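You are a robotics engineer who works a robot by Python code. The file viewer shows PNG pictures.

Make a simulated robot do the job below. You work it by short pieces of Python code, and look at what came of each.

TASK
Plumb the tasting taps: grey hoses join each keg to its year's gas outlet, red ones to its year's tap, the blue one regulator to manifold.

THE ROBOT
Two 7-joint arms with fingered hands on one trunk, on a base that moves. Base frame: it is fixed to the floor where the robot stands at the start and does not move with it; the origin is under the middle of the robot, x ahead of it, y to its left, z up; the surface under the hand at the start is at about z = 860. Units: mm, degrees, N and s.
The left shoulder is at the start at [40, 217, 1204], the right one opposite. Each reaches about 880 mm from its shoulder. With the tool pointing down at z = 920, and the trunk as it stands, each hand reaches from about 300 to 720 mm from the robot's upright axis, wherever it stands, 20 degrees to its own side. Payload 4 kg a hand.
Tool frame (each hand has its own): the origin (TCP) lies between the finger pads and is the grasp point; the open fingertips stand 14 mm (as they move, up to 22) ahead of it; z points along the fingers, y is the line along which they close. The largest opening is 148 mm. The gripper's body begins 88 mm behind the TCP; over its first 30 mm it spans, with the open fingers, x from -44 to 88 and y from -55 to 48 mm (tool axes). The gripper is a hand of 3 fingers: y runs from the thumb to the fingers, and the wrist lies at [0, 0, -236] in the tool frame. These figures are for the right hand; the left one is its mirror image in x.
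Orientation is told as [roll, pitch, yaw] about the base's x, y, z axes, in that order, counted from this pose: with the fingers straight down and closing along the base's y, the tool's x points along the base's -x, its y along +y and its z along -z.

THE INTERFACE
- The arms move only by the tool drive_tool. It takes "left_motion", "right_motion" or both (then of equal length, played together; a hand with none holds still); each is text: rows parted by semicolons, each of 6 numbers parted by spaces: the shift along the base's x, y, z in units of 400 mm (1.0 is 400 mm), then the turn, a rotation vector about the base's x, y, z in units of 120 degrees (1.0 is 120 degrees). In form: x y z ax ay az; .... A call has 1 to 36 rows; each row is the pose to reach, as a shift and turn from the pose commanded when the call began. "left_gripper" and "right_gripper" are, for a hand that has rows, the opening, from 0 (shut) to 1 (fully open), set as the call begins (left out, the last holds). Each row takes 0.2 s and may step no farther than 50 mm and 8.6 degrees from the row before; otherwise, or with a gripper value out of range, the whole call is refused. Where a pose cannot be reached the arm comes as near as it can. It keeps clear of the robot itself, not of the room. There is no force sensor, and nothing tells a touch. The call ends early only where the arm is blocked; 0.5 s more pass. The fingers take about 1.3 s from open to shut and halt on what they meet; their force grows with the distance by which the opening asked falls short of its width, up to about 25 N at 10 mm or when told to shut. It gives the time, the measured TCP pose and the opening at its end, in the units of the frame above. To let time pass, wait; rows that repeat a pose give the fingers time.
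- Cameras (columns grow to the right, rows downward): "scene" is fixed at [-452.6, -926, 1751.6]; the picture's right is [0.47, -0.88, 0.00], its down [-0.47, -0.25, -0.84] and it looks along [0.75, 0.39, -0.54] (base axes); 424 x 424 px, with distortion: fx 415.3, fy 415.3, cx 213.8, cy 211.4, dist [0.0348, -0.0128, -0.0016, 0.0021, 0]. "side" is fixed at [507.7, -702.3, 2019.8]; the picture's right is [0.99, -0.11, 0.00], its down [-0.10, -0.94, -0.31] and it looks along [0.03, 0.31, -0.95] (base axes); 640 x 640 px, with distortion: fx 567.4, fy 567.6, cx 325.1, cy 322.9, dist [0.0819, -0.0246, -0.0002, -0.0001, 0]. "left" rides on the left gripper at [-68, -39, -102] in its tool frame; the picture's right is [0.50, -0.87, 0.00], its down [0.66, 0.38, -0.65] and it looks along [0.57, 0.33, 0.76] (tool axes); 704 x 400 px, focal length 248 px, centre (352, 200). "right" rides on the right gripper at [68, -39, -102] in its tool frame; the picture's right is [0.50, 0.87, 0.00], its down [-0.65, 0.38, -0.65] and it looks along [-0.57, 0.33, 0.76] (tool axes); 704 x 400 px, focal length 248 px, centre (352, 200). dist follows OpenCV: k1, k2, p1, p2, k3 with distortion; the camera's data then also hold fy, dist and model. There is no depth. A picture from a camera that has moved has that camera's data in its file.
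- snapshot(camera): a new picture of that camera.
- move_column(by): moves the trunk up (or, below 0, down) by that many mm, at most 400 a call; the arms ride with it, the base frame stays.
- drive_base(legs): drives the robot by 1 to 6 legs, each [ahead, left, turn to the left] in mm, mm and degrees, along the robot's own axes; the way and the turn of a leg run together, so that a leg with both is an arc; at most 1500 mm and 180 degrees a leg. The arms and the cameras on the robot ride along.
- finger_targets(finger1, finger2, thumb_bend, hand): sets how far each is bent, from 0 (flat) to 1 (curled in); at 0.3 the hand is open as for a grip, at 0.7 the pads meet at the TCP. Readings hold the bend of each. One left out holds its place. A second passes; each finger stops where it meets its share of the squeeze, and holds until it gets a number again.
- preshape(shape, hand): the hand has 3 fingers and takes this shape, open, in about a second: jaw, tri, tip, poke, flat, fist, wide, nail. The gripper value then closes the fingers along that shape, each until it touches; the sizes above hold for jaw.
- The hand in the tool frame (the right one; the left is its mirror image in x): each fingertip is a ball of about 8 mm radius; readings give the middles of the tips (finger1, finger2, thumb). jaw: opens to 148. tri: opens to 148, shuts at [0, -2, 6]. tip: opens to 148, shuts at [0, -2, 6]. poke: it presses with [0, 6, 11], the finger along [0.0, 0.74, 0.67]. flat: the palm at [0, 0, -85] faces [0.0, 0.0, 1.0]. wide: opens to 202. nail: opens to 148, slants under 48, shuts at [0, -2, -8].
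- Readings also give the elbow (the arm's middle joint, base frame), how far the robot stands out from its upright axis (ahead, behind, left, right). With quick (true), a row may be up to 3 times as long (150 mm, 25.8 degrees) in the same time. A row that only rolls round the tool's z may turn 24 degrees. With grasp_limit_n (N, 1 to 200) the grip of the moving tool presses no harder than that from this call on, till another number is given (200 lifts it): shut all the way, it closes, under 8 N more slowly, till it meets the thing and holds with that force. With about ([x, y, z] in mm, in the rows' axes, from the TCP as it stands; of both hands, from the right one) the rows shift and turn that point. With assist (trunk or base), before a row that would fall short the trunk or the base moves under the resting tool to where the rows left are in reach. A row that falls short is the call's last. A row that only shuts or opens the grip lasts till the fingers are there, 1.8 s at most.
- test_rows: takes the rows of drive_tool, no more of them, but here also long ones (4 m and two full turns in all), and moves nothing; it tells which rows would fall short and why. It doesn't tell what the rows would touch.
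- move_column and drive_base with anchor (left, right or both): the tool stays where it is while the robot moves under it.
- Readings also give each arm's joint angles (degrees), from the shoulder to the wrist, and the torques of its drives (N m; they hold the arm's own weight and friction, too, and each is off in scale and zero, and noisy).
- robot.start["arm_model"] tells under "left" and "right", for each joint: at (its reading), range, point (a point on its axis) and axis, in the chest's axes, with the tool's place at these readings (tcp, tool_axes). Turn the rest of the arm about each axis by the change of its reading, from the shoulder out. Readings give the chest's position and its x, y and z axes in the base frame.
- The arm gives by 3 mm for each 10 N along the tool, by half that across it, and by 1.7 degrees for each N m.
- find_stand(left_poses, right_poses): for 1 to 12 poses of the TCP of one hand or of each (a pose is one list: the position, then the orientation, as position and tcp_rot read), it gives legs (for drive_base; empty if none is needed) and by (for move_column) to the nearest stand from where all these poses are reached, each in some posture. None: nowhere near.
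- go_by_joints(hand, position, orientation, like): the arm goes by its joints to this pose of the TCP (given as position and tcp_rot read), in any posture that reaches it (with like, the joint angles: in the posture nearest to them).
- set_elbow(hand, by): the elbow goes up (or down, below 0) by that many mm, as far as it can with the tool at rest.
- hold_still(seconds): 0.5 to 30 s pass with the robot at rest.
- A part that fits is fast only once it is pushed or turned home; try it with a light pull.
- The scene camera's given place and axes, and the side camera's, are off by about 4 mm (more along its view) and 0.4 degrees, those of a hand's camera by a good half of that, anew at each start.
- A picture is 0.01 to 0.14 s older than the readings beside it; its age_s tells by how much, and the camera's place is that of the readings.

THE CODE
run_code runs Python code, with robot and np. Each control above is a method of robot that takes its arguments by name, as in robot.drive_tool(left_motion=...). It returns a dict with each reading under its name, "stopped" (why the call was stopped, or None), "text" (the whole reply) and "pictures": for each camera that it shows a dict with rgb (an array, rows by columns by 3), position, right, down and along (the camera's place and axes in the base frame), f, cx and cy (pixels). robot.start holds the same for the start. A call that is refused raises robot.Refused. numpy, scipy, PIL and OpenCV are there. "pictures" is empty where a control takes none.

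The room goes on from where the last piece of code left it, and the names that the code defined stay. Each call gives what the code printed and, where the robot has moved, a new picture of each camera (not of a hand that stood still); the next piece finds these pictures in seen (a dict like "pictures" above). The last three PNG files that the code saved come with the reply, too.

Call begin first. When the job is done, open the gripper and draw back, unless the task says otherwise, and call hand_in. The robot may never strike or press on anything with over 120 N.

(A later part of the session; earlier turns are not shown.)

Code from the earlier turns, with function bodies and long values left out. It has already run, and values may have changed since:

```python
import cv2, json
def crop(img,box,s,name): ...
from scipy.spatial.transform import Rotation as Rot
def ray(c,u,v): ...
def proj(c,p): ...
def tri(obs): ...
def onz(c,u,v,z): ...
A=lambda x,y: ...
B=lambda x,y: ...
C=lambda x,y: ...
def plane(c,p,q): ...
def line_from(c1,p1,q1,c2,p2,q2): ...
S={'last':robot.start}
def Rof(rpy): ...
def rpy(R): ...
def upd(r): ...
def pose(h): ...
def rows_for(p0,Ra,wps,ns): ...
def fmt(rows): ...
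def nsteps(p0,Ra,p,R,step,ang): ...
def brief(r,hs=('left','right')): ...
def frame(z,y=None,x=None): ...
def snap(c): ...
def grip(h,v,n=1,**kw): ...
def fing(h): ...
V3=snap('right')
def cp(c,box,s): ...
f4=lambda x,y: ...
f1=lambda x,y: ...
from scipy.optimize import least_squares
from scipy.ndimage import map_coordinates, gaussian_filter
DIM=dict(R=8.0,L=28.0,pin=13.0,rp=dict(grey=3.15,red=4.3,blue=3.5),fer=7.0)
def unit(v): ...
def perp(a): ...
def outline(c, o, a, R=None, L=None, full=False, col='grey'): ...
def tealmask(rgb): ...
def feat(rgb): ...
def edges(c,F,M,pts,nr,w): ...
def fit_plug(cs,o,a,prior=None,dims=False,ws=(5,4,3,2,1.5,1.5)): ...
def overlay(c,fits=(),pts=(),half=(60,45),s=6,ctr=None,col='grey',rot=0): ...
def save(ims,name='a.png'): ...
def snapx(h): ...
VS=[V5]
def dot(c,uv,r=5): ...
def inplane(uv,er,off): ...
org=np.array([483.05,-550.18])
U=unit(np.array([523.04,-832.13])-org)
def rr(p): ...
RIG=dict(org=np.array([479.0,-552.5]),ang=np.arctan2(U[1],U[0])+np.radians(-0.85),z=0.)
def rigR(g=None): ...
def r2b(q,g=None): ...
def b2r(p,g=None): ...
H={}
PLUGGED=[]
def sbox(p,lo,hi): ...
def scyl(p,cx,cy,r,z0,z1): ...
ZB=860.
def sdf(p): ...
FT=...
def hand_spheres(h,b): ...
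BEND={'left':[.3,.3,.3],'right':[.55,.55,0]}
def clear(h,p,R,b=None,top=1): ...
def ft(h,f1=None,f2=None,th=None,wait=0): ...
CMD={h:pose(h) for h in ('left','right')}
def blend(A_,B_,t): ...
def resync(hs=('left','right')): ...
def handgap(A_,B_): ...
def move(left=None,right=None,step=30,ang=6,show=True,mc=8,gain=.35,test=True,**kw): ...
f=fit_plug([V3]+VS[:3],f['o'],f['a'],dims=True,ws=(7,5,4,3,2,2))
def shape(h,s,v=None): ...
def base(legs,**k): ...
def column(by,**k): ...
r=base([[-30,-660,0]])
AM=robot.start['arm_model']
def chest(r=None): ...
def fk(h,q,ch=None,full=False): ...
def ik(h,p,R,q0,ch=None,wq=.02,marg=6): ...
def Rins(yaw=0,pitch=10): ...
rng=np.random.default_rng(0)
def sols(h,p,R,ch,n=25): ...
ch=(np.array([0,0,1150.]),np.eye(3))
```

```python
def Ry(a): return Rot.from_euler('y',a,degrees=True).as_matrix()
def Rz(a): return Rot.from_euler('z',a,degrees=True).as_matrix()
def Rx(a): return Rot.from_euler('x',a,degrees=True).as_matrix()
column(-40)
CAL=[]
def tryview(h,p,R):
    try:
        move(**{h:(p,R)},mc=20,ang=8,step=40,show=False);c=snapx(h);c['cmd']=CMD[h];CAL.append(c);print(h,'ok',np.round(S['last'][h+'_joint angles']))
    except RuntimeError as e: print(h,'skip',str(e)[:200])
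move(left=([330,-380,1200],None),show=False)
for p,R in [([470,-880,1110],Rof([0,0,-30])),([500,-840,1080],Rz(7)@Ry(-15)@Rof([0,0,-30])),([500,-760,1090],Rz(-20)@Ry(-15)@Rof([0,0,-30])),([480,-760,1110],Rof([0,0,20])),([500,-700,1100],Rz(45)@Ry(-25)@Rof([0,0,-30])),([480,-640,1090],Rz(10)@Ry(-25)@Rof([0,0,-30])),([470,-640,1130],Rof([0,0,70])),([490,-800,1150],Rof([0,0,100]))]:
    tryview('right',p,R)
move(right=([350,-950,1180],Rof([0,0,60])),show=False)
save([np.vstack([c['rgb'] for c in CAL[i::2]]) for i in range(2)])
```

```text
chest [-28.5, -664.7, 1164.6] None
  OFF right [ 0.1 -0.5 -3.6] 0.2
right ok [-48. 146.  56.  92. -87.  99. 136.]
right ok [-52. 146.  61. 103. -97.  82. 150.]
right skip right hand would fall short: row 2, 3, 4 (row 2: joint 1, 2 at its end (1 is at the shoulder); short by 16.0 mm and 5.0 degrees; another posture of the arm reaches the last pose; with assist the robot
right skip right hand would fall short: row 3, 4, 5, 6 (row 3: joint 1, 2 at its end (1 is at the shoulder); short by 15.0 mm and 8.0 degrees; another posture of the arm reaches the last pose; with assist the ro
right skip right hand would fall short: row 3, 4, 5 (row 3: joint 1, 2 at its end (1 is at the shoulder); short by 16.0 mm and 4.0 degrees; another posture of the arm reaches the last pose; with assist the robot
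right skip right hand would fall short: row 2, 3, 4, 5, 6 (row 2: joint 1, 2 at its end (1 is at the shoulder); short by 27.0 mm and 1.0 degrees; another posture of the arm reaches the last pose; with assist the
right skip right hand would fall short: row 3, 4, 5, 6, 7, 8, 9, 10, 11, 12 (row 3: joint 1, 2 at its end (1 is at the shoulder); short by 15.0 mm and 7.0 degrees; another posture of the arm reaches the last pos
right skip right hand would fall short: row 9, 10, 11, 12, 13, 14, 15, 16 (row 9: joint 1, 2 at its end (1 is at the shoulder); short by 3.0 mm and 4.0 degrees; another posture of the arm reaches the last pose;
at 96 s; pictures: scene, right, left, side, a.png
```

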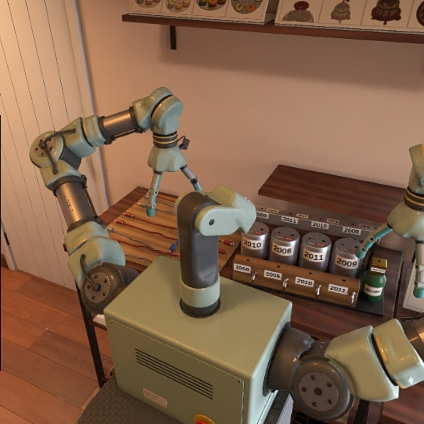

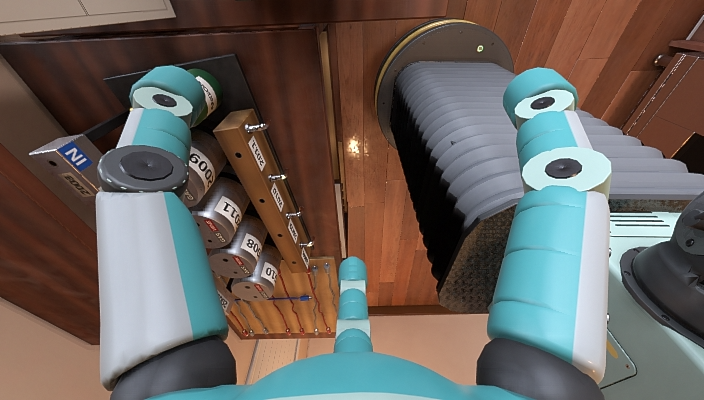

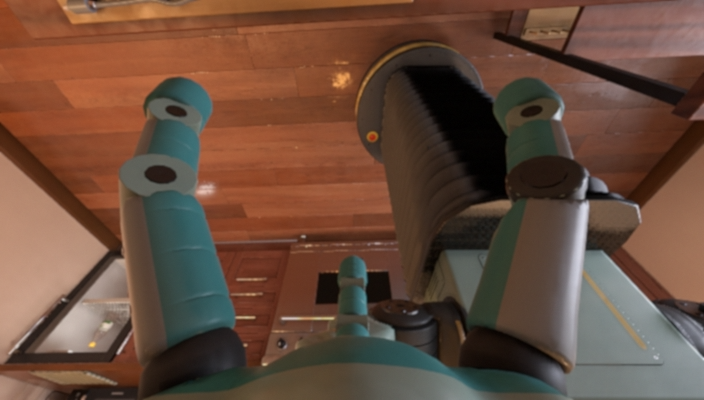

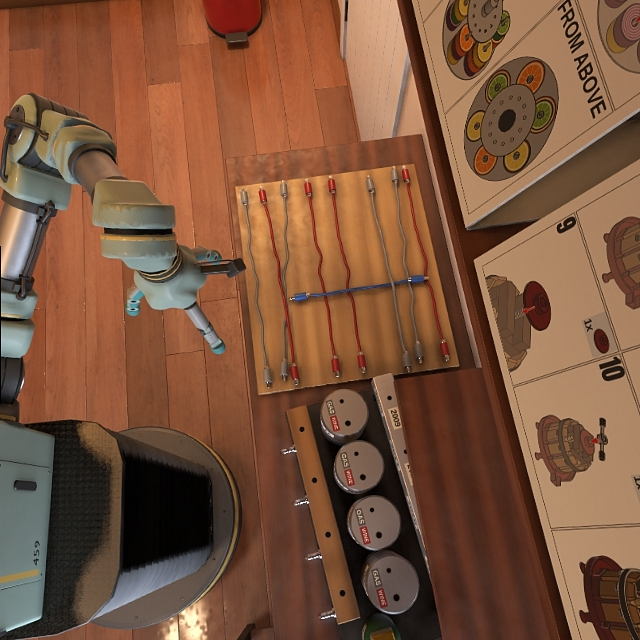

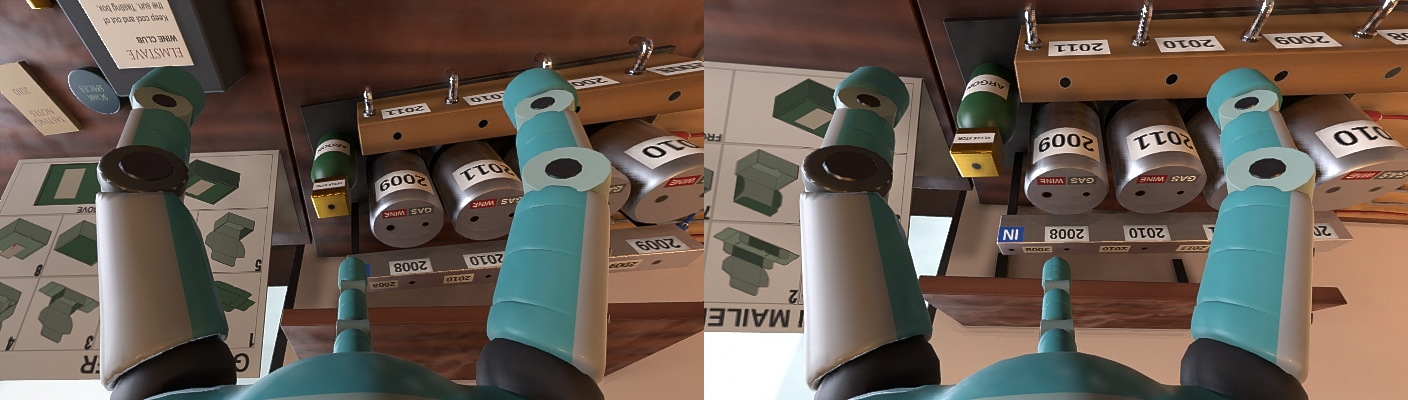

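```python
def follow(h,q,poses,ch,n=10,marg=4):
    q=np.array(q,float);cur=fk(h,q,ch);worst=0
    for tg in poses:
        for t in np.linspace(0,1,n+1)[1:]:
            q,e=ik(h,*blend(cur,tg,t),q,ch,wq=.05,marg=marg);worst=max(worst,e)
        cur=tg
    return q,worst
ch=(np.array([0,0,1200.]),np.eye(3))
for nm,roll in (('thumb',0),('F1',-120)):
    Rp=Rof([0,0,180])@Rz(roll)
    for br,q0 in (('A',[100,38,-115,99,-108,85,-55+roll*0]),('B',[100,38,-115,99,123,-80,166])):
        best=None
        for j7 in (-150,-50,50,150):
            q,e=ik('right',np.array([500,-210,875.]),Rp,q0[:6]+[j7],ch)
            if e<1 and np.sign(q[5])==np.sign(q0[5]): best=q
        if best is None: print(nm,br,'none');continue
        print(nm,br,'pick',np.round(best))
        for y,yaw in ((-60,7),(-60,30),(-200,7),(-200,30),(-320,7)):
            q,e=follow('right',best,[(np.array([520,-200,1100.]),Rp),(np.array([620.,y,1100]),Rins(yaw,8)@Rz(roll)),(np.array([700.,y,1050]),Rins(yaw,8)@Rz(roll))],ch,n=8)
            print('   ',y,yaw,np.round(q),round(e,1),np.round(fk('right',q,ch,True)[2][3]))
```

```text
thumb A pick [ 100.   35. -123.   98. -105.   73.  -52.]
    -60 7 [ 117.    2. -143.   92. -160.   62.  111.] 68.1 [ 371. -208. 1348.]
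    -60 30 [  39.   13.  -22.   95. -160.   51.  -17.] 23.3 [ 282. -284.  940.]
    -200 7 [  29.    2.    8.   98. -160.   52.  -41.] 55.9 [ 242. -233.  899.]
    -200 30 [  57.   48.  -61.   94. -152.   18.   33.] 0.2 [ 265. -470. 1073.]
    -320 7 [  31.   25.   -1.   97. -160.   52.  -18.] 17.8 [ 232. -369.  933.]
thumb B pick [ 104.   33. -130.   98.  117.  -66.  166.]
    -60 7 [ 106.   11. -140.   99.  159.   82.  114.] 63.7 [ 389. -268. 1282.]
    -60 30 [ 100.   28. -129.   96.  140.   47.  125.] 15.8 [ 366. -367. 1240.]
    -200 7 [ 104.   35. -136.  104.  148.   69.  112.] 66.9 [ 342. -407. 1257.]
    -200 30 [  98.   47. -126.   94.  120.   30.  144.] 10.2 [ 304. -463. 1221.]
    -320 7 [ 101.   52. -131.   99.  142.   49.  119.] 43.1 [ 277. -488. 1231.]
F1 A pick [  67.   39.  -72.   98. -146.  117.  166.]
    -60 7 [  31.  -19.   15.   93. -158.   51.  168.] 99.7 [ 240. -103.  918.]
    -60 30 [  36.  -16.   17.   92. -160.   71.  168.] 55.1 [ 266. -122.  932.]
    -200 7 [  33.  -17.   29.   98. -160.   58.  168.] 72.8 [ 250. -119.  920.]
    -200 30 [  39.   -3.   23.   93. -160.   85.  168.] 26.1 [ 287. -210.  935.]
    -320 7 [  37.   -4.   35.   94. -160.   71.  168.] 48.6 [ 277. -210.  926.]
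F1 B pick [  88.   39. -104.   98.  113.  -89.   55.]
    -60 7 [ 69.  26. -83.  99.  13. -78. 167.] 0.1 [ 358. -345. 1086.]
    -60 30 [ 58.  32. -63.  96.  20. -36. 123.] 0.1 [ 318. -387. 1044.]
    -200 7 [ 63.  44. -73. 104.   9. -59. 157.] 0.1 [ 293. -446. 1082.]
    -200 30 [ 57.  48. -61.  94.  37. -18. 101.] 0.1 [ 264. -470. 1073.]
    -320 7 [ 59.  56. -67.  99.   7. -38. 149.] 0.1 [ 235. -502. 1094.]
at 96 s; pictures: none, as the robot has not moved
```

```python
ROLL={'right':-120,'left':120}
PP=np.array([0,9.5,6.])
def G2T(h,pp,G): return np.array(pp,float)-G@PP,G@Rz(ROLL[h])
def T2G(h,p,R): G=R@Rz(-ROLL[h]);return p+G@PP,G
base([[-320,0,0]])
bx,by,_=S['last']['robot x, y, heading']
def goj(h,p,R,like):
    q,e=ik(h,np.array(p,float),R,like);print('plan',np.round(q),round(e,1))
    r=upd(robot.go_by_joints(hand=h,position=[float(x) for x in p],orientation=[float(x) for x in rpy(R)],like=[float(x) for x in q]));resync();brief(r,(h,));return r
for h,sg in (('right',-1),('left',1)):
    p,R=G2T(h,[bx+560,by+sg*230,1130],Rins(-sg*25,30))
    try: goj(h,p,R,[70,40,-80,105,50,-55,110])
    except robot.Refused as e: print(h,e)
```

```text
base [-349.1, -661.3, -0.1] None
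plan [ 91.  65. -71. 125.  83. -68. 121.] 0.0
right [ 210.7 -892.  1141.1] [  41.    48.6 -106.1] gap 147.8 q [ 90  65 -70 126  83 -69 122] elb [ -128 -1198  1174]
plan [ 91.  66. -71. 125.  83. -68. 122.] 0.0
left [ 210.2 -432.2 1141.3] [ 41.  -48.7 -74.5] gap 147.7 q [ 88  66 -68 126  83 -68 121] elb [-131 -125 1176]
at 110 s; pictures: scene, right, left, side
```

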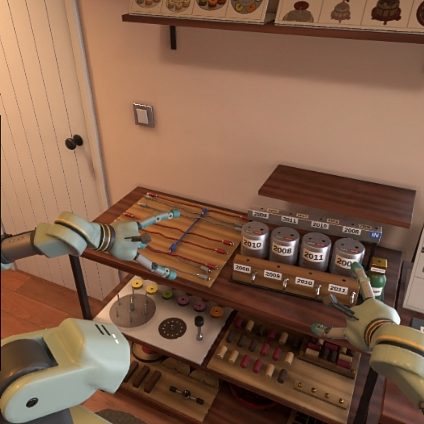

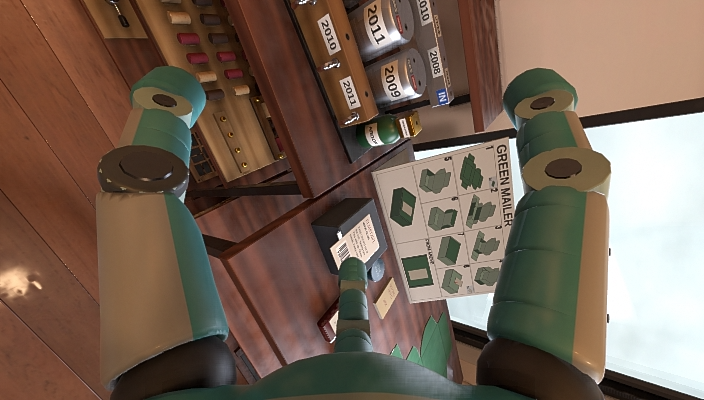

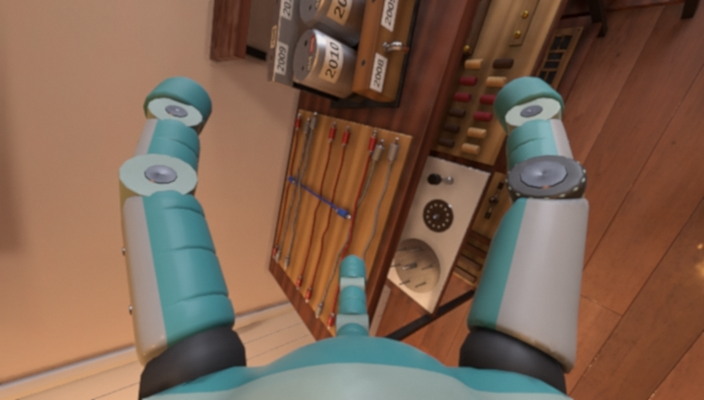

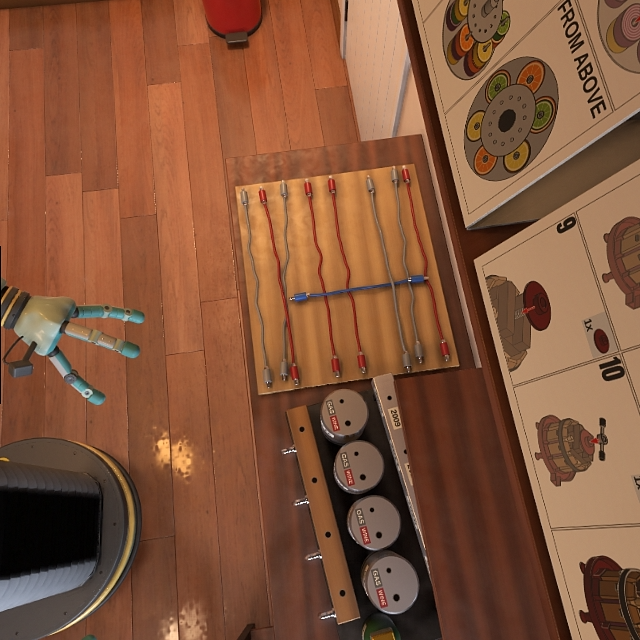

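```python
base([[270,0,0]])
def camview(h,target,dist,elev,az,spin=0):
    # tool pose with the camera looking at target from a distance
    a=np.array([np.cos(np.radians(elev))*np.cos(np.radians(az)),np.cos(np.radians(elev))*np.sin(np.radians(az)),-np.sin(np.radians(elev))])
    return a
move(left=([400,-330,1170],None),show=False)
for pp,yaw,pit,roll in [([560,-760,1100],20,25,0),([540,-700,1080],45,20,0),([520,-640,1090],35,40,0),([520,-760,1110],50,55,0),([520,-720,1120],20,65,0),([530,-820,1090],25,45,-30),([540,-600,1080],30,15,0),([500,-680,1100],30,45,40)]:
    tryview('right',*G2T('right',pp,Rins(yaw,pit)@Rz(roll)))
move(right=G2T('right',[420,-980,1160],Rins(25,30)),show=False)
for pp,yaw,pit,roll in [([560,-600,1100],-20,25,0),([540,-660,1080],-45,20,0),([540,-720,1090],-35,40,0),([520,-600,1110],-50,55,0),([520,-640,1120],-20,65,0),([520,-540,1090],-25,45,30),([560,-740,1080],-30,15,0),([510,-680,1100],-30,45,-40)]:
    tryview('left',*G2T('left',pp,Rins(yaw,pit)@Rz(roll)))
move(left=G2T('left',[420,-380,1160],Rins(-25,30)),show=False)
print(len(CAL))
```

```text
base [-82.3, -665.0, -0.1] None
right ok [ 84.  39. -73. 116.  60. -80. 144.]
right ok [ 79.  42. -74. 111.  60. -45. 110.]
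right ok [ 95.  25. -82. 106.  81. -76. 134.]
right ok [100.  36. -80.  92. 119. -84.  93.]
right ok [113.  22. -95.  86. 121. -93. 133.]
  OFF right [-0.52 -1.27  4.14] 0.1
right ok [100.  45. -85. 110.  92. -77.  96.]
right ok [ 76.  21. -75. 114.  37. -77. 148.]
right skip right hand would fall short: row 7 (row 7: joint 7 at its end (1 is at the shoulder); short by 12.0 mm and 7.0 degrees; another posture of the arm reaches the last pose; with assist the robot looks fo
  OFF left [ 0.04 -2.29 -4.15] 0.3
left ok [ 84.  34. -73. 115.  58. -84. 147.]
left ok [ 80.  37. -74. 111.  57. -49. 116.]
left ok [ 96.  20. -82.  99.  81. -76. 132.]
left ok [101.  32. -79.  92. 117. -85.  97.]
left ok [114.  18. -94.  83. 122. -93. 135.]
left ok [101.  42. -86. 111.  92. -79. 102.]
left ok [ 77.  19. -75. 108.  37. -73. 146.]
left skip left hand would fall short: row 7 (row 7: joint 7 at its end (1 is at the shoulder); short by 9.0 mm and 5.0 degrees; another posture of the arm reaches the last pose; with assist the robot looks for 
16
at 144 s; pictures: scene, right, left, side
```

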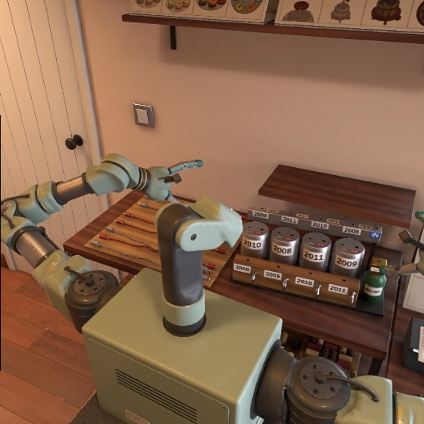

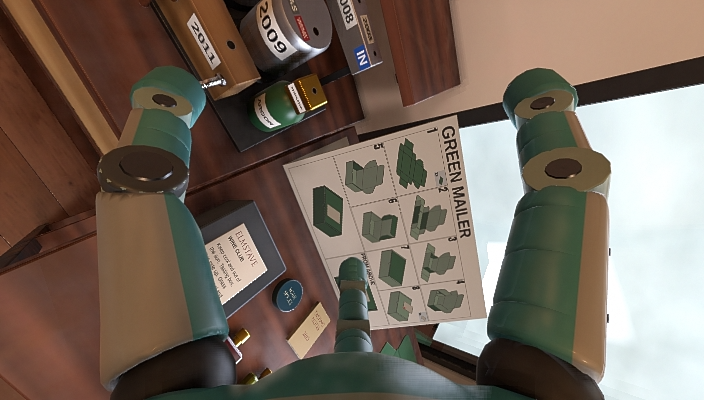

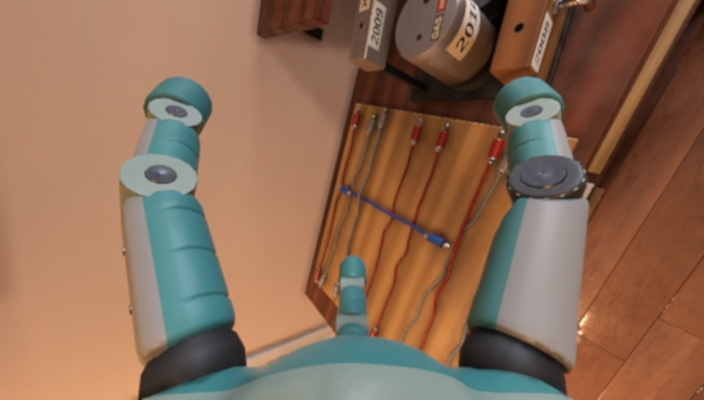

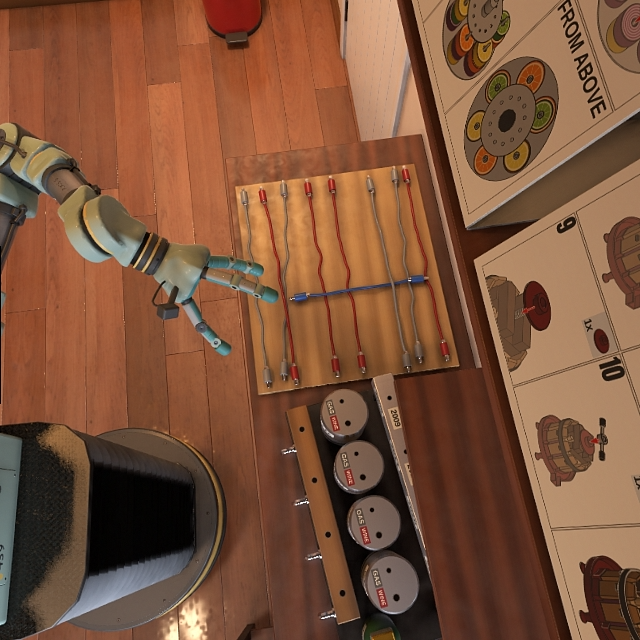

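```python
HR=dict(T=5.,W=5.,G=3.8,M=3.8,R=3.8)
def visible(c,p,hand=True):
    o=np.array(c['position']);d=o-p;L=np.linalg.norm(d);d/=L
    if d[2]<.1: return False
    ts=np.arange(6,min(L,400),4.);w=p+ts[:,None]*d
    D=sdf(w)
    for k,v in D.items():
        if k in('poster','wall','upper'): continue
        if (v<np.minimum(ts*d[2]*.5,1.5)).any(): return False
    if hand and 'tp' in c:
        sp,nm=hand_spheres(c['h'],c.get('b',[.3,.3,.3]));k=[i for i,n in enumerate(nm) if n[0]=='f'];ws=sp[k,:3]@c['tR'].T+c['tp']
        t=np.clip((ws-p)@d,0,L)
        if (np.linalg.norm(p+t[:,None]*d-ws,axis=1)<sp[k,3]+4).any(): return False
    return True
def hole_at(c,p,rad,search=8):
    g=gaussian_filter(c['rgb'].astype(float).mean(2),.5);uv=proj(c,p)
    if (p-c['position'])@c['along']<20 or not(8<uv[0]<g.shape[1]-9 and 8<uv[1]<g.shape[0]-9): return None
    an=np.linspace(0,2*np.pi,16,endpoint=False);cir=np.stack([np.cos(an),np.sin(an),0*an],1)
    inn=np.vstack([proj(c,p+cir*rad*.5),uv[None]])-uv;out=proj(c,p+cir*rad)-uv;out*=1+2.0/np.linalg.norm(out,axis=1,keepdims=True)
    gx,gy=np.meshgrid(np.arange(-search,search+.1,.5),np.arange(-search,search+.1,.5));cen=uv+np.stack([gx.ravel(),gy.ravel()],1)
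    sm=lambda o:map_coordinates(g,[cen[:,1,None]+o[None,:,1],cen[:,0,None]+o[None,:,0]],order=1,mode='nearest')
    vi,vo=sm(inn),sm(out);sc_=np.log((np.percentile(vo,10,axis=1)+8)/(vi.mean(1)+8));i=sc_.argmax()
    if sc_[i]<.22: return None
    u=cen[i];bg=np.median(vo[i]);lo=vi[i].min();hull=cv2.convexHull((out*16).astype(np.int32))
    for it in range(3):
        r=int(np.abs(out).max())+2;x0,y0=int(u[0])-r,int(u[1])-r;yy,xx=np.mgrid[y0:y0+2*r+2,x0:x0+2*r+2]
        m=np.zeros(xx.shape,np.uint8);cv2.fillConvexPoly(m,hull+np.round((u-[x0,y0])*16).astype(np.int32),1,shift=4)
        w=map_coordinates(g,[yy,xx],order=0,mode='nearest');k=np.clip((bg-w)/(bg-lo+1e-6)-.25,0,.5)*m
        if k.sum()==0: return None
        u=np.array([(k*xx).sum(),(k*yy).sum()])/k.sum()
    return u,sc_[i]
def holes(c,search=8,keys=None):
    o={}
    for k,q in H.items():
        if keys and k not in keys: continue
        p=r2b(q)
        if k in PLUGGED or not visible(c,p): continue
        r=hole_at(c,p,HR[k[0]],search)
        if r is not None: o[k]=r[0]
    return o
print(tri([(CAL[0],331,202),(CAL[1],975-704,166)]),b2r(tri([(CAL[0],331,202),(CAL[1],975-704,166),A(894,557)])[0]))
H['REG']=b2r(tri([(CAL[0],331,202),(CAL[1],975-704,166),A(894,557)])[0])
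ims=[]
for c in CAL:
    c['holes']=holes(c);im=c['rgb'].copy()
    for k,u in c['holes'].items(): cv2.circle(im,(int(u[0]),int(u[1])),9,(0,255,0),1)
    ims.append(cv2.resize(im,(440,250),interpolation=cv2.INTER_AREA))
    print(c['h'],{k:np.round(u-proj(c,r2b(H[k])),1).tolist() for k,u in c['holes'].items()})
save(np.vstack([np.hstack(ims[i:i+4]) for i in range(0,16,4)]))
```

```text
(array([ 566.82, -903.98, 1010.81]), array([1.3, 1.3])) [ 362.03   48.82 1004.16]
right {'T1': [7.6, 0.9], 'T3': [3.8, 5.9], 'W3': [5.7, 5.7], 'T4': [3.8, 8.0], 'G4': [6.0, 6.5], 'W4': [5.7, 7.1], 'M4': [7.0, 5.6], 'REG': [-0.1, 3.4]}
right {'T1': [8.6, -0.1], 'T2': [4.8, 3.4], 'T3': [3.5, 6.8], 'G3': [6.3, 4.3], 'W3': [5.7, 5.2], 'M3': [6.3, -9.7], 'T4': [4.5, 10.1], 'G4': [6.6, 6.2], 'W4': [6.7, 6.9], 'M4': [7.5, 4.6], 'M5': [5.4, 5.5], 'REG': [1.8, 2.0]}
right {'W3': [2.2, -10.5], 'G4': [3.2, -10.2], 'W4': [3.6, -9.8], 'M5': [3.6, -8.4], 'REG': [1.5, -5.1]}
right {'G2': [1.5, -10.7], 'W2': [2.6, -9.5], 'M2': [1.1, -10.3], 'G3': [3.8, -9.9], 'W3': [4.7, -9.9], 'M3': [2.2, -10.2]}
right {'G1': [-1.4, -11.5], 'W1': [0.7, -7.3], 'M1': [1.1, -10.6], 'T2': [2.5, -3.0], 'G2': [2.3, -6.3], 'W2': [3.3, -5.3], 'M2': [2.7, -7.6], 'G3': [4.3, -5.6], 'M3': [3.8, -6.8], 'T4': [6.7, -4.6], 'M4': [6.1, -7.4]}
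right {'T2': [3.7, -5.0], 'W2': [6.5, -7.3], 'M2': [7.0, -10.3], 'T3': [6.2, -2.5], 'G3': [7.6, -6.0], 'W3': [8.3, -4.7], 'M3': [8.0, -7.3], 'T4': [8.3, -1.5], 'G4': [9.1, -4.4], 'W4': [9.6, -3.7], 'M4': [9.1, -5.9], 'M5': [9.5, -3.1], 'REG': [5.7, -0.7]}
right {'T2': [1.1, -6.2], 'W2': [3.5, -10.3], 'T3': [3.8, -4.5], 'G3': [4.7, -8.3], 'W3': [5.6, -6.9], 'T4': [5.2, -4.0], 'G4': [6.3, -6.3], 'W4': [6.7, -5.7], 'M4': [7.7, -8.1], 'M5': [8.1, -5.1], 'REG': [4.0, -3.4]}
right {'W3': [10.1, -10.0], 'G4': [10.2, -8.8], 'W4': [10.2, -8.0], 'M4': [8.9, -9.2], 'M5': [8.0, -6.0], 'REG': [4.4, -4.8]}
right {'W1': [-1.2, -9.0], 'G2': [0.6, -7.9], 'W2': [1.7, -7.1], 'M2': [0.5, -8.6], 'M3': [1.3, -8.1], 'M4': [1.3, -9.4]}
left {'G1': [-3.2, 2.7], 'W1': [-4.4, 2.3], 'M1': [-2.7, 4.5], 'G2': [-7.3, 3.8], 'W2': [-9.4, 4.7], 'M2': [-5.0, 6.3], 'M3': [-8.8, 10.8]}
left {'W1': [-5.4, 2.6], 'M1': [-3.4, 4.5], 'G2': [-6.8, 3.4], 'W2': [-7.4, 3.7], 'M2': [-4.6, 4.9], 'G3': [-8.6, 5.4], 'W3': [-9.5, 6.4], 'M3': [-5.6, 6.1], 'M4': [-7.1, 8.6]}
left {'W1': [-2.2, 3.0], 'M1': [-0.5, 4.7], 'G2': [-3.8, 3.8], 'W2': [-5.0, 4.0], 'M2': [-2.1, 5.4], 'G3': [-6.5, 5.8], 'W3': [-7.9, 6.8], 'M3': [-4.0, 7.7], 'G4': [-9.8, 10.1]}
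left {'T1': [-1.9, 2.0], 'G1': [0.4, 3.6], 'W1': [-0.6, 4.0], 'M1': [1.7, 4.8], 'T2': [-4.7, 4.3], 'G2': [-1.8, 5.8], 'W2': [-2.6, 7.0], 'M2': [0.7, 7.2], 'G3': [-3.4, 10.1]}
left {'T1': [-0.4, 1.7], 'G1': [0.6, 3.7], 'W1': [-0.3, 3.9], 'M1': [1.7, 5.7], 'T2': [-3.4, 2.4], 'G2': [-2.1, 5.4], 'W2': [-3.5, 6.0], 'M2': [-0.6, 8.4], 'T3': [-7.7, 4.1], 'G3': [-6.1, 8.8]}
left {'G1': [0.3, 5.5], 'W1': [-0.8, 6.2], 'M1': [1.6, 6.2], 'G2': [-1.7, 9.7], 'M2': [1.4, 9.6]}
left {'W2': [-8.2, 1.0], 'M2': [-4.7, 3.7], 'M3': [-6.9, 5.8]}
at 144 s; pictures: a.png
```

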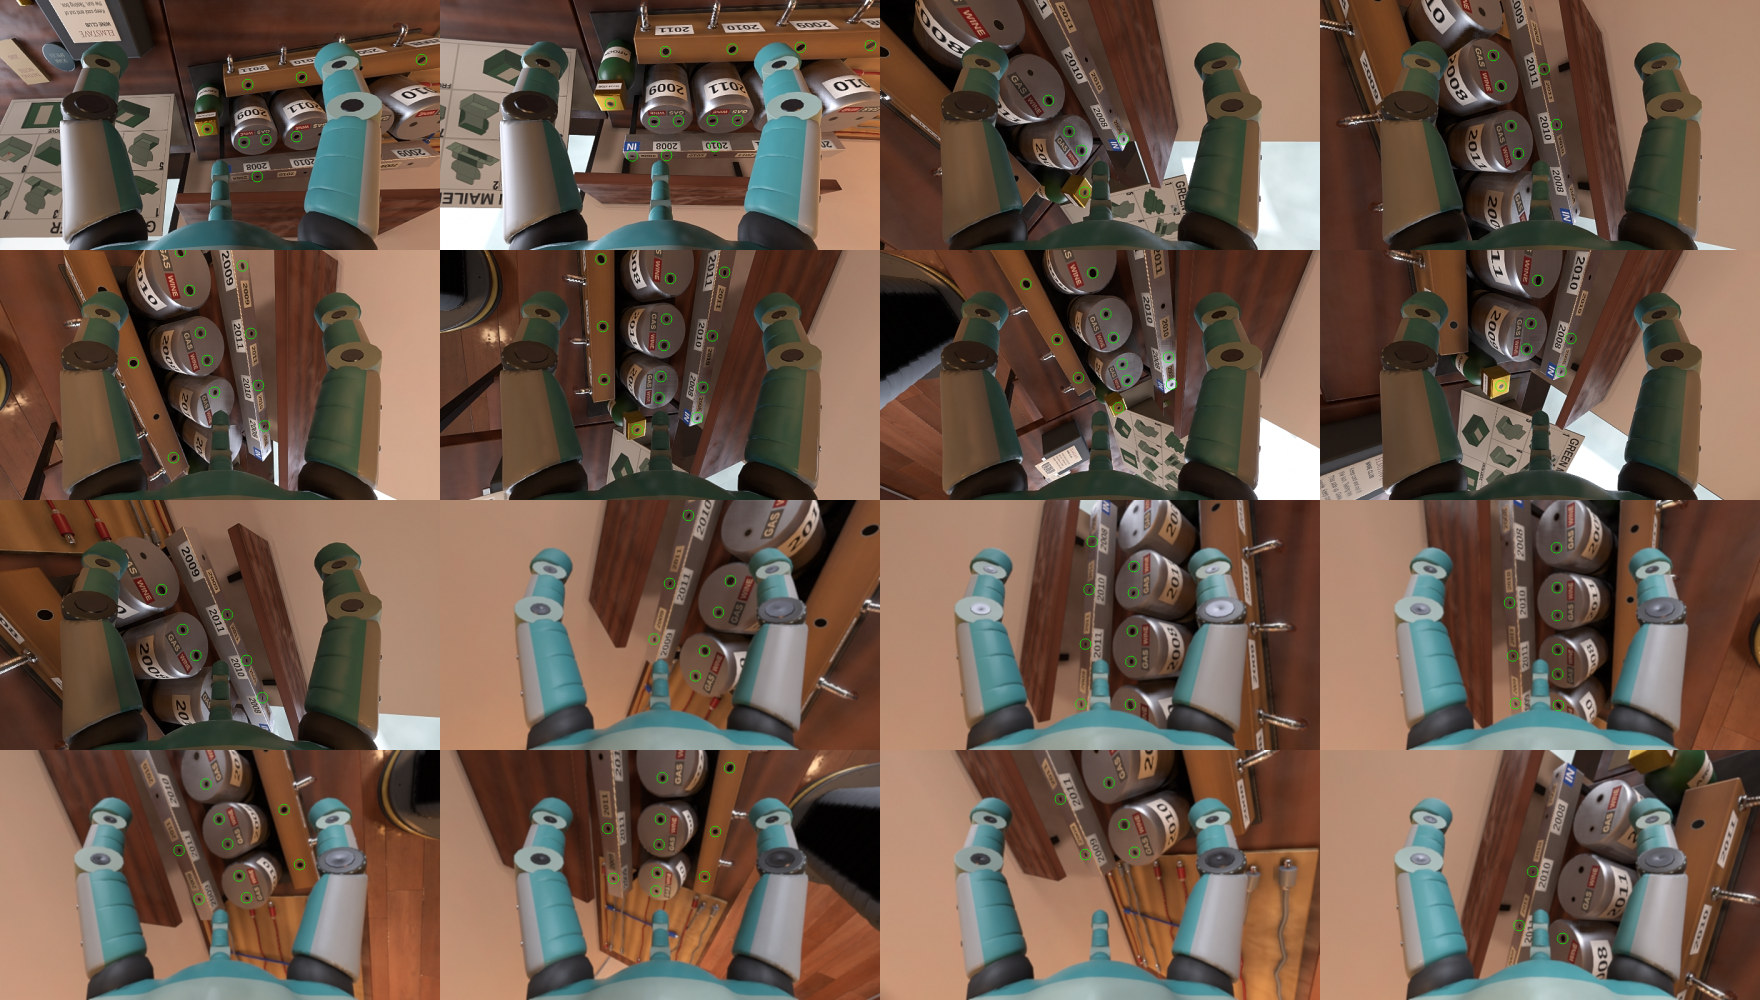

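```python
def camR(c): return np.stack([c['right'],c['down'],c['along']],1)
NOM={}
for h in ('left','right'):
    cs=[c for c in CAL+VS if c['h']==h]
    t=np.array([c['tR'].T@(c['position']-c['tp']) for c in cs]);Rs=Rot.from_matrix([c['tR'].T@camR(c) for c in cs])
    print(h,t.mean(0),t.std(0),np.degrees((Rs*Rs.mean().inv()).as_rotvec()).std(0))
    print(Rs.mean().as_matrix().T.round(4).tolist())
for h,sg in (('right',1),('left',-1)):
    al=unit([-sg*0.5666,0.3272,0.7562]);ri=unit([0.5,sg*0.866,0]);NOM[h]=(np.array([sg*68,-39.2,-102.]),np.stack([ri,np.cross(al,ri),al],1))
def toolpose(c):
    t,Rc=NOM[c['h']];u,_,vt=np.linalg.svd(camR(c));R=(u@vt)@Rc.T;return blend((c['tp'],c['tR']),(c['position']-R@t,R),.5)
def rv(x): return Rot.from_rotvec(np.radians(x)).as_matrix()
def mkcam(c,p,R): 
    d=dict(c);d.update(position=p,right=R[:,0],down=R[:,1],along=R[:,2]);return d
def geom(g):
    o={}
    for i in range(4):
        o['T%d'%(i+1)]=np.array([95*i,0,939.5]);o['G%d'%(i+1)]=np.array([95*i-20+g[0],82+g[1],1005.5+g[2]]);o['W%d'%(i+1)]=np.array([95*i+20+g[3],82+g[1],1005.5+g[2]]);o['M%d'%(i+1)]=np.array([95*i+g[4],163+g[5],1031+g[6]])
    o['M5']=np.array([350+g[7],163+g[5],1031+g[6]]);o['REG']=np.array([362,48,1004])+g[8:11];return o
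def pinp(p,R,X,c): q=(X-p)@R;return np.stack([q[:,0]/q[:,2]*c['f']+c['cx'],q[:,1]/q[:,2]*c['f']+c['cy']],1)
def unpack(x):
    he={h:(NOM[h][0]+x[i:i+3],NOM[h][1]@rv(x[i+3:i+6])) for h,i in (('left',0),('right',6))}
    rg=[dict(org=RIG['org']+x[13+3*k:15+3*k],ang=RIG['ang']+np.radians(x[15+3*k]),z=x[12]) for k in range(2)]
    cams=[]
    for i,c in enumerate(CAL):
        p,R=c['avg'];e=x[32+6*i:38+6*i];p=p+e[:3];R=rv(e[3:])@R;t,Rc=he[c['h']];cams.append((p+R@t,R@Rc))
    return he,rg,geom(x[19:30]),cams
for c in CAL: c['avg']=toolpose(c)
def res(x,split=False):
    he,rg,g,cams=unpack(x);r=[]
    for i,(c,(p,R)) in enumerate(zip(CAL,cams)):
        ks=list(c['holes']);X=r2b(np.array([g[k] for k in ks]),rg[int(i>1)])
        r.append((pinp(p,R,X,c)+x[30:32]-np.array([c['holes'][k] for k in ks])).ravel())
    if split: return r
    r=np.concatenate(r)/.3;r=np.sign(r)*np.sqrt(2*np.log1p(r**2/2))
    return np.r_[r,x[:12]/np.tile([2,2,2,.3,.3,.3],2),x[12:19]/30,x[19:30]/5,x[30:32]/.5,x[32:]/np.tile([.7,.7,.7,.15,.15,.15],len(CAL))]
x=np.zeros(32+6*len(CAL))
for it in range(2):
    x=least_squares(res,x,max_nfev=40).x
    he,rg,g,cams=unpack(x)
    if it==0:
        keep=dict(RIG);H.update(g)
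        for i,(c,(p,R)) in enumerate(zip(CAL,cams)):
            RIG.update(rg[int(i>1)]);c['holes']=holes(mkcam(c,p,R),search=2)
        RIG.update(keep)
print('he',x[:6],x[6:12]);print('z',x[12],'stands',x[13:16],x[16:19]);print('geom',x[19:30],'pp',x[30:32])
print('pose noise',x[32:].reshape(-1,6).std(0));print([round(float(np.abs(r).max()),1) for r in res(x,True)],np.concatenate(res(x,True)).std())
```

```text
left [ -67.54  -39.75 -101.6 ] [0.62 0.88 0.49] [0.08 0.06 0.08]
[[0.4996, -0.8662, 0.0006], [0.6556, 0.3777, -0.6538], [0.5661, 0.3271, 0.7566]]
right [  68.19  -39.7  -101.59] [1.16 0.78 0.78] [0.09 0.06 0.05]
[[0.4996, 0.8663, 0.0002], [-0.6556, 0.3782, -0.6535], [-0.5662, 0.3264, 0.7569]]
he [-1.51 -1.88 -3.29 -0.23 -0.14 -0.14] [-2.22 -0.78  1.22  0.1   0.18 -0.13]
z 2.763954789367813 stands [-0.33  3.05  1.97] [-1.04  2.88  1.92]
geom [-0.24 -0.09 -0.24  0.18  0.04 -0.18 -0.36  3.58  6.64 -2.69 -6.54] pp [-0.29 -0.2 ]
pose noise [0.37 0.67 0.43 0.06 0.05 0.06]
[0.1, 0.2, 0.2, 0.1, 2.4, 0.2, 0.2, 0.2, 0.2, 0.2, 0.4, 0.3, 0.1, 0.1, 0.1, 0.3] 0.17922614028472672
at 144 s; pictures: none, as the robot has not moved
```

```python
HE,rg,g,cams=unpack(x);H.update(g);RIG.update(rg[1]);PPT=x[30:32].copy();XCAL=x.copy()
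RIG0=dict(org=RIG['org']+[4.08,2.34],ang=RIG['ang']-np.radians(0.85),z=RIG['z'])
def snapc(h):
    c=snapx(h);c['b']=list(BEND[h]);p,R=toolpose(c);t,Rc=HE[h];c['raw']=(c['position'],camR(c))
    c=mkcam(c,p+R@t,R@Rc);c['tp'],c['tR']=p,R;c['cx']+=PPT[0];c['cy']+=PPT[1];return c
# calibrate the side camera on the rig's holes
s1=snap('side');hs=holes(s1,search=3);print(list(hs))
def cal_fixed(c,hs):
    X=r2b(np.array([H[k] for k in hs]));uv=np.array(list(hs.values()))
    f=lambda x:np.r_[((proj(mkcam(c,c['position']+x[:3],rv(x[3:])@camR(c)),X)-uv)/.2).ravel(),x[:3]/4,x[3:]/.4]
    s=least_squares(f,np.zeros(6),loss='soft_l1');print(s.x,np.abs(s.fun[:-6]).max()*.2);return c['position']+s.x[:3],rv(s.x[3:])@camR(c)
SIDE=cal_fixed(s1,hs)
def snaps(): return mkcam(snap('side'),*SIDE)
def locate_side(search=3,c=None):
    c=c or snaps();hs=holes(c,search=search);Q=np.array([H[k] for k in hs]);uv=np.array(list(hs.values()))
    mk=lambda x:dict(org=RIG['org']+x[:2],ang=RIG['ang']+np.radians(x[2]),z=RIG['z'])
    s=least_squares(lambda x:((proj(c,r2b(Q,mk(x)))-uv)/.3).ravel(),np.zeros(3),loss='cauchy');RIG.update(mk(s.x))
    print('rig',len(hs),'holes, moved',s.x,'res',np.round(np.median(np.abs(s.fun))*.3,2));return c
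def rigstate():
    for k in ('M1','M5'):
        p=r2b(H[k]);print(k,p,'before shelf edge',round(644.5+0.031*(-507-p[1])-p[0],1))
    print('corner shifts',[round(float(np.linalg.norm(r2b(q)-r2b(q,RIG0))),1) for q in ([-52,-28,0],[-52,190,0],[405,-28,0],[405,190,0],[176,81,0])],'turn',round(np.degrees(RIG['ang']-RIG0['ang']),1))
rigstate()
def ryaw(): return np.degrees(RIG['ang'])+90
Gh=Rins(ryaw(),70);Rh=Gh@Rz(-120)
def hookpose(u,n,z): return r2b([u,n,z])-Gh@np.array([0,-35,6.]),Rh
for b in ([.55,.3,.3],[.55,.45,.45],[.55,.4,.4]):
    print(b,clear('right',*hookpose(237.5,31,927),b=b,top=4))
```

```text
['T1', 'G1', 'W1', 'M1', 'T2', 'G2', 'W2', 'T3', 'G3', 'W3', 'T4', 'G4', 'W4']
[0.14 0.57 3.26 0.12 0.01 0.22] 0.10430981981932064
M1 [ 638.72 -523.78 1033.4 ] before shelf edge 6.3
M5 [ 694.9  -872.83 1033.4 ] before shelf edge -39.1
corner shifts [5.6, 5.3, 2.7, 2.0, 1.8] turn 0.8
[0.55, 0.3, 0.3] [(-10.1, 'spout', 'f2_1'), (4.1, 'bar', 'f1_2'), (10.8, 'keg', 'f1_0'), (27.3, 'plate', 'f2_2')]
[0.55, 0.45, 0.45] [(0.4, 'bar', 'f2_2'), (4.0, 'spout', 'f2_1'), (10.8, 'keg', 'f1_0'), (30.1, 'plate', 'f3_2')]
[0.55, 0.4, 0.4] [(-0.7, 'spout', 'f2_1'), (4.1, 'bar', 'f1_2'), (10.8, 'keg', 'f1_0'), (28.6, 'plate', 'f3_2')]
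at 144 s; pictures: none, as the robot has not moved
```

```python
ft('right',.55,.05,.05,wait=1);fing('right')
Gh=Rins(ryaw(),80);Rh=Gh@Rz(-120)
print(clear('right',*hookpose(237.5,31,928),top=5))
move(right=hookpose(237.5,20,1080),ang=8)
move(right=hookpose(237.5,31,975))
c=snapc('right');hs=holes(c,search=4);print({k:np.round(u-proj(c,r2b(H[k])),1).tolist() for k,u in hs.items()})
```

```text
right fingers gap 117.0 bend [0.55, 0.06, 0.07] tips [[31.1, 18.1, 4.2], [-94.1, 54.7, -10.7], [0.0, -109.0, -11.4]]
[(4.2, 'bar', 'f1_2'), (4.7, 'keg', 'f1_0'), (7.2, 'spout', 'f2_2'), (52.5, 'plate', 'f1_2'), (63.3, 'table', 'f1_2')]
right [ 501.  -786.6 1083.4] [   5.     8.7 -140.5] gap 117.0 q [ 108   26  -92   83  134 -110  144] elb [  285 -1013  1274]
Traceback (most recent call last):
  File "code26", line 6, in <module>
    move(right=hookpose(237.5,31,975))
    ~~~~^^^^^^^^^^^^^^^^^^^^^^^^^^^^^^
  File "code16", line 73, in move
    if w[0]<min(mc,c0-.5): raise RuntimeError('clearance %s %s'%(h,w))
                           ^^^^^^^^^^^^^^^^^^^^^^^^^^^^^^^^^^^^^^^^^^^
RuntimeError: clearance right (7.7, 'keg', 'f1_1')
at 148 s; pictures: scene, right, side
```

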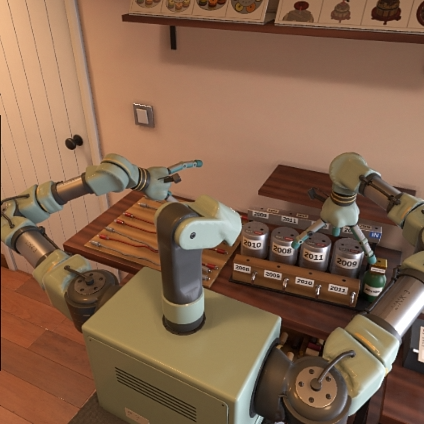

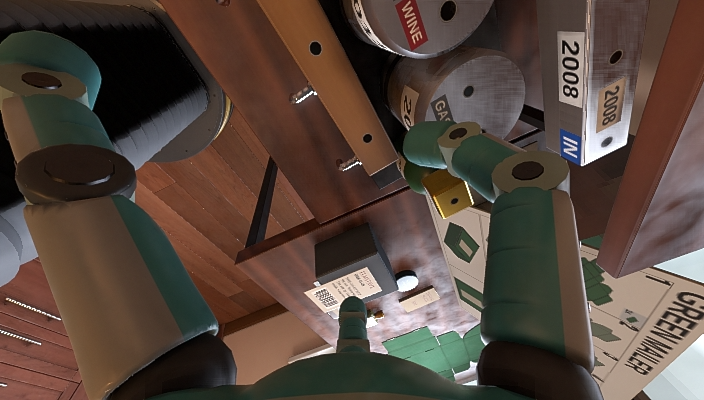

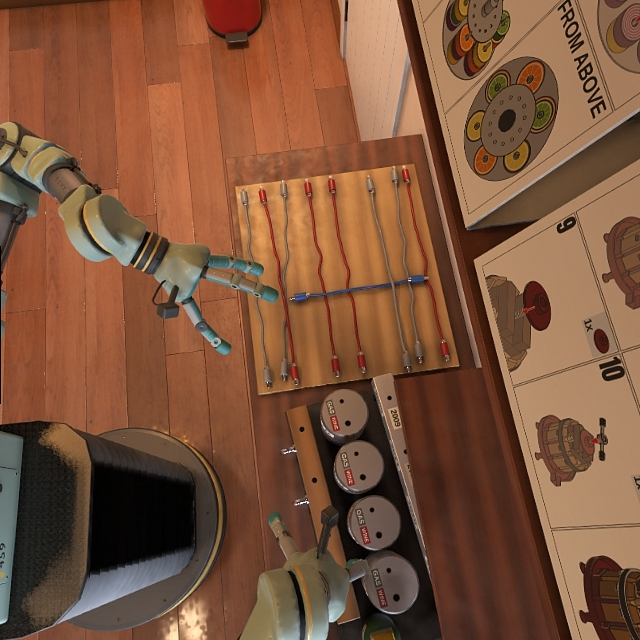

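```python
move(right=hookpose(237.5,29.5,975),mc=3,step=20)
c=snapc('right');hs=holes(c,search=4);print({k:np.round(u-proj(c,r2b(H[k])),1).tolist() for k,u in hs.items()})
move(right=hookpose(237.5,29.5,929),mc=2,step=8);fing('right');print(S['last']['right_joint torques'])
def rel(h,d,step=3,gain=0,show=False,**k):
    return move(**{h:(CMD[h][0]+np.array(d,float),None)},step=step,mc=None,gain=gain,show=show,test=False,**k)
Nv=rigR()[:,1].copy()
for i in range(3):
    rel('right',-Nv*5,step=2);fing('right');print(pose('right')[0]-CMD['right'][0],S['last']['right_joint torques']);locate_side()
```

```text
right [ 508.6 -784.2  977. ] [   5.     8.7 -140.4] gap 117.0 q [  97   26  -94   86  119 -100  142] elb [  298 -1019  1210]
{'T3': [-2.5, -1.7], 'T4': [-0.8, 0.4]}
right [ 510.1 -784.9  931.4] [   5.     8.6 -140.4] gap 117.0 q [ 92  26 -94  86 113 -97 141] elb [  298 -1018  1182]
right fingers gap 117.0 bend [0.55, 0.05, 0.07] tips [[31.1, 18.1, 4.2], [-94.1, 54.7, -10.7], [0.0, -109.0, -11.4]]
[19.49, -0.55, 6.9, -0.38, -0.09, 0.1, -0.03]
right fingers gap 116.9 bend [0.55, 0.05, 0.07] tips [[32.4, 18.4, 6.3], [-94.1, 54.7, -10.7], [0.0, -109.0, -11.4]]
[ 0.95 -0.5  -0.53] [18.28, 0.09, 6.46, 0.22, 0.23, 0.08, 0.0]
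rig 11 holes, moved [ 0.  0. -0.] res 0.03
  OFF right [3.19 1.99 0.47] 0.1
right fingers gap 119.3 bend [0.53, 0.05, 0.07] tips [[33.7, 18.5, 7.4], [-94.1, 54.7, -10.7], [0.0, -109.0, -11.4]]
[3.19 1.99 0.47] [17.41, 0.38, 5.56, 1.28, 0.9, -0.18, 0.01]
rig 12 holes, moved [-0.02 -0.04  0.01] res 0.03
  OFF right [4.83 1.28 0.37] 0.1
right fingers gap 121.3 bend [0.52, 0.05, 0.07] tips [[36.0, 20.6, 7.4], [-94.1, 54.7, -10.7], [0.0, -109.0, -11.4]]
[4.83 1.28 0.37] [16.99, 0.46, 5.15, 2.31, 1.63, -0.32, -0.04]
rig 12 holes, moved [-0.01 -0.02  0.01] res 0.04
at 155 s; pictures: scene, right, side
```

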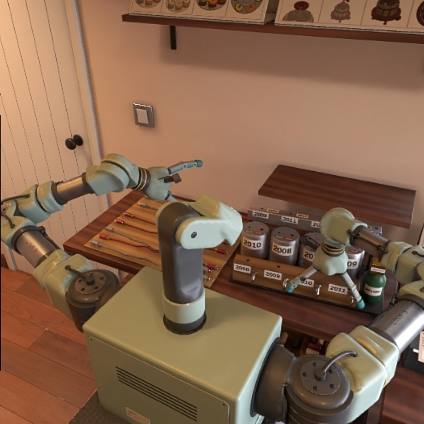

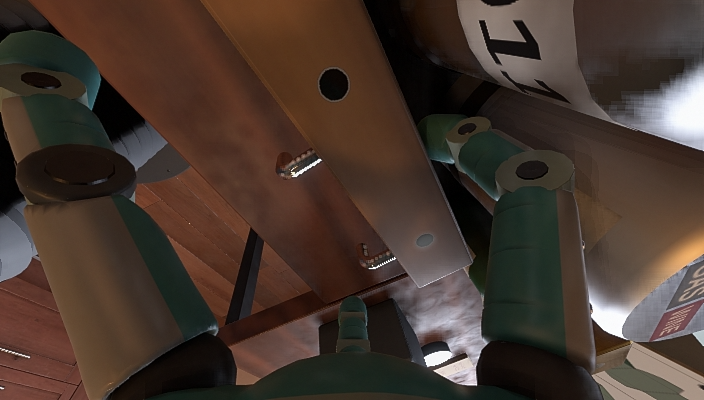

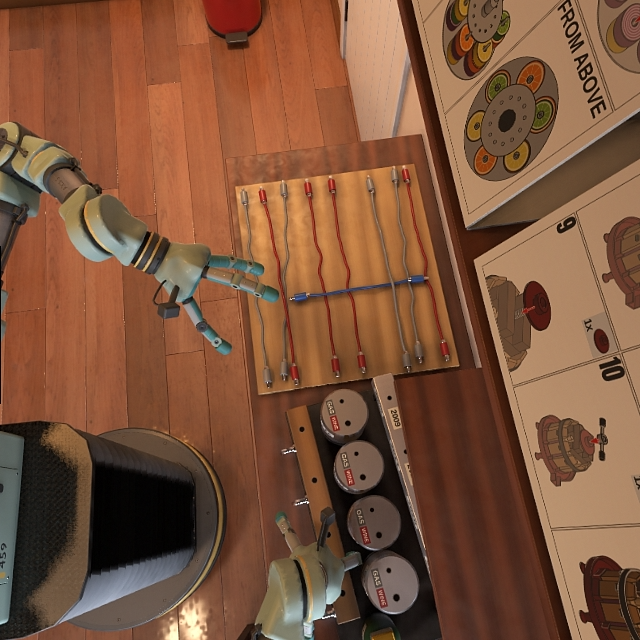

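```python
def tq(h): return np.array(S['last'][h+'_joint torques'],float)
def force(h,t0,pt=None):
    q=S['last'][h+'_joint angles'];p,Q,P_,AX=fk(h,q,full=True);p=p+Q@(np.zeros(3) if pt is None else pt)
    J=np.cross(AX,p-P_)/1000;w=1/np.array([.5,.4,.3,.2,.08,.08,.06])
    return -np.linalg.lstsq(J*w[:,None],(tq(h)-t0)*w,rcond=None)[0]
T0=np.array([19.49,-0.55,6.9,-0.38,-0.09,0.1,-0.03]);tipT=np.array([33,19,6.])
print(force('right',T0,tipT))
for i in range(8):
    rel('right',-Nv*4,step=2);tp=np.array(S['last']['right_fingertips'][0]);F=force('right',T0,tipT);print(tp,'F',F);o=RIG['org'].copy();locate_side()
    if np.linalg.norm(F)>45 or np.hypot(*tp[:2])>58 or np.linalg.norm(o-RIG['org'])>.8: break
rigstate()
```

```text
[10.51  2.65 -0.31]
  OFF right [5.07 1.22 0.67] 0.1
[38.2 22.1  7.6] F [12.3   3.96 -1.22]
rig 13 holes, moved [ 0.02  0.08 -0.03] res 0.03
  OFF right [5.92 0.96 0.07] 0.1
[41.8 23.6  8.1] F [13.77  4.29 -1.7 ]
rig 13 holes, moved [-0.   -0.03  0.01] res 0.03
  OFF right [ 6.67  1.39 -0.03] 0.2
[45.5 26.9  8. ] F [15.03  4.23 -0.1 ]
rig 13 holes, moved [ 0.01  0.   -0.01] res 0.02
  OFF right [8.02 1.43 0.07] 0.3
[47.2 26.5  7.4] F [17.42  4.57 -1.65]
rig 13 holes, moved [-0.01 -0.    0.  ] res 0.02
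  OFF right [ 7.37  2.16 -0.33] 0.1
[50.  29.   8.6] F [19.08  4.73 -2.29]
rig 13 holes, moved [ 0.    0.01 -0.  ] res 0.03
  OFF right [ 8.22  0.8  -0.83] 0.2
[52.7 29.6  7.9] F [20.23  5.01 -1.84]
rig 13 holes, moved [-0.01 -0.01  0.  ] res 0.03
M1 [ 638.71 -523.79 1033.4 ] before shelf edge 6.3
M5 [ 694.89 -872.84 1033.4 ] before shelf edge -39.0
corner shifts [5.6, 5.3, 2.6, 2.0, 1.9] turn 0.8
at 160 s; pictures: scene, right, side
```

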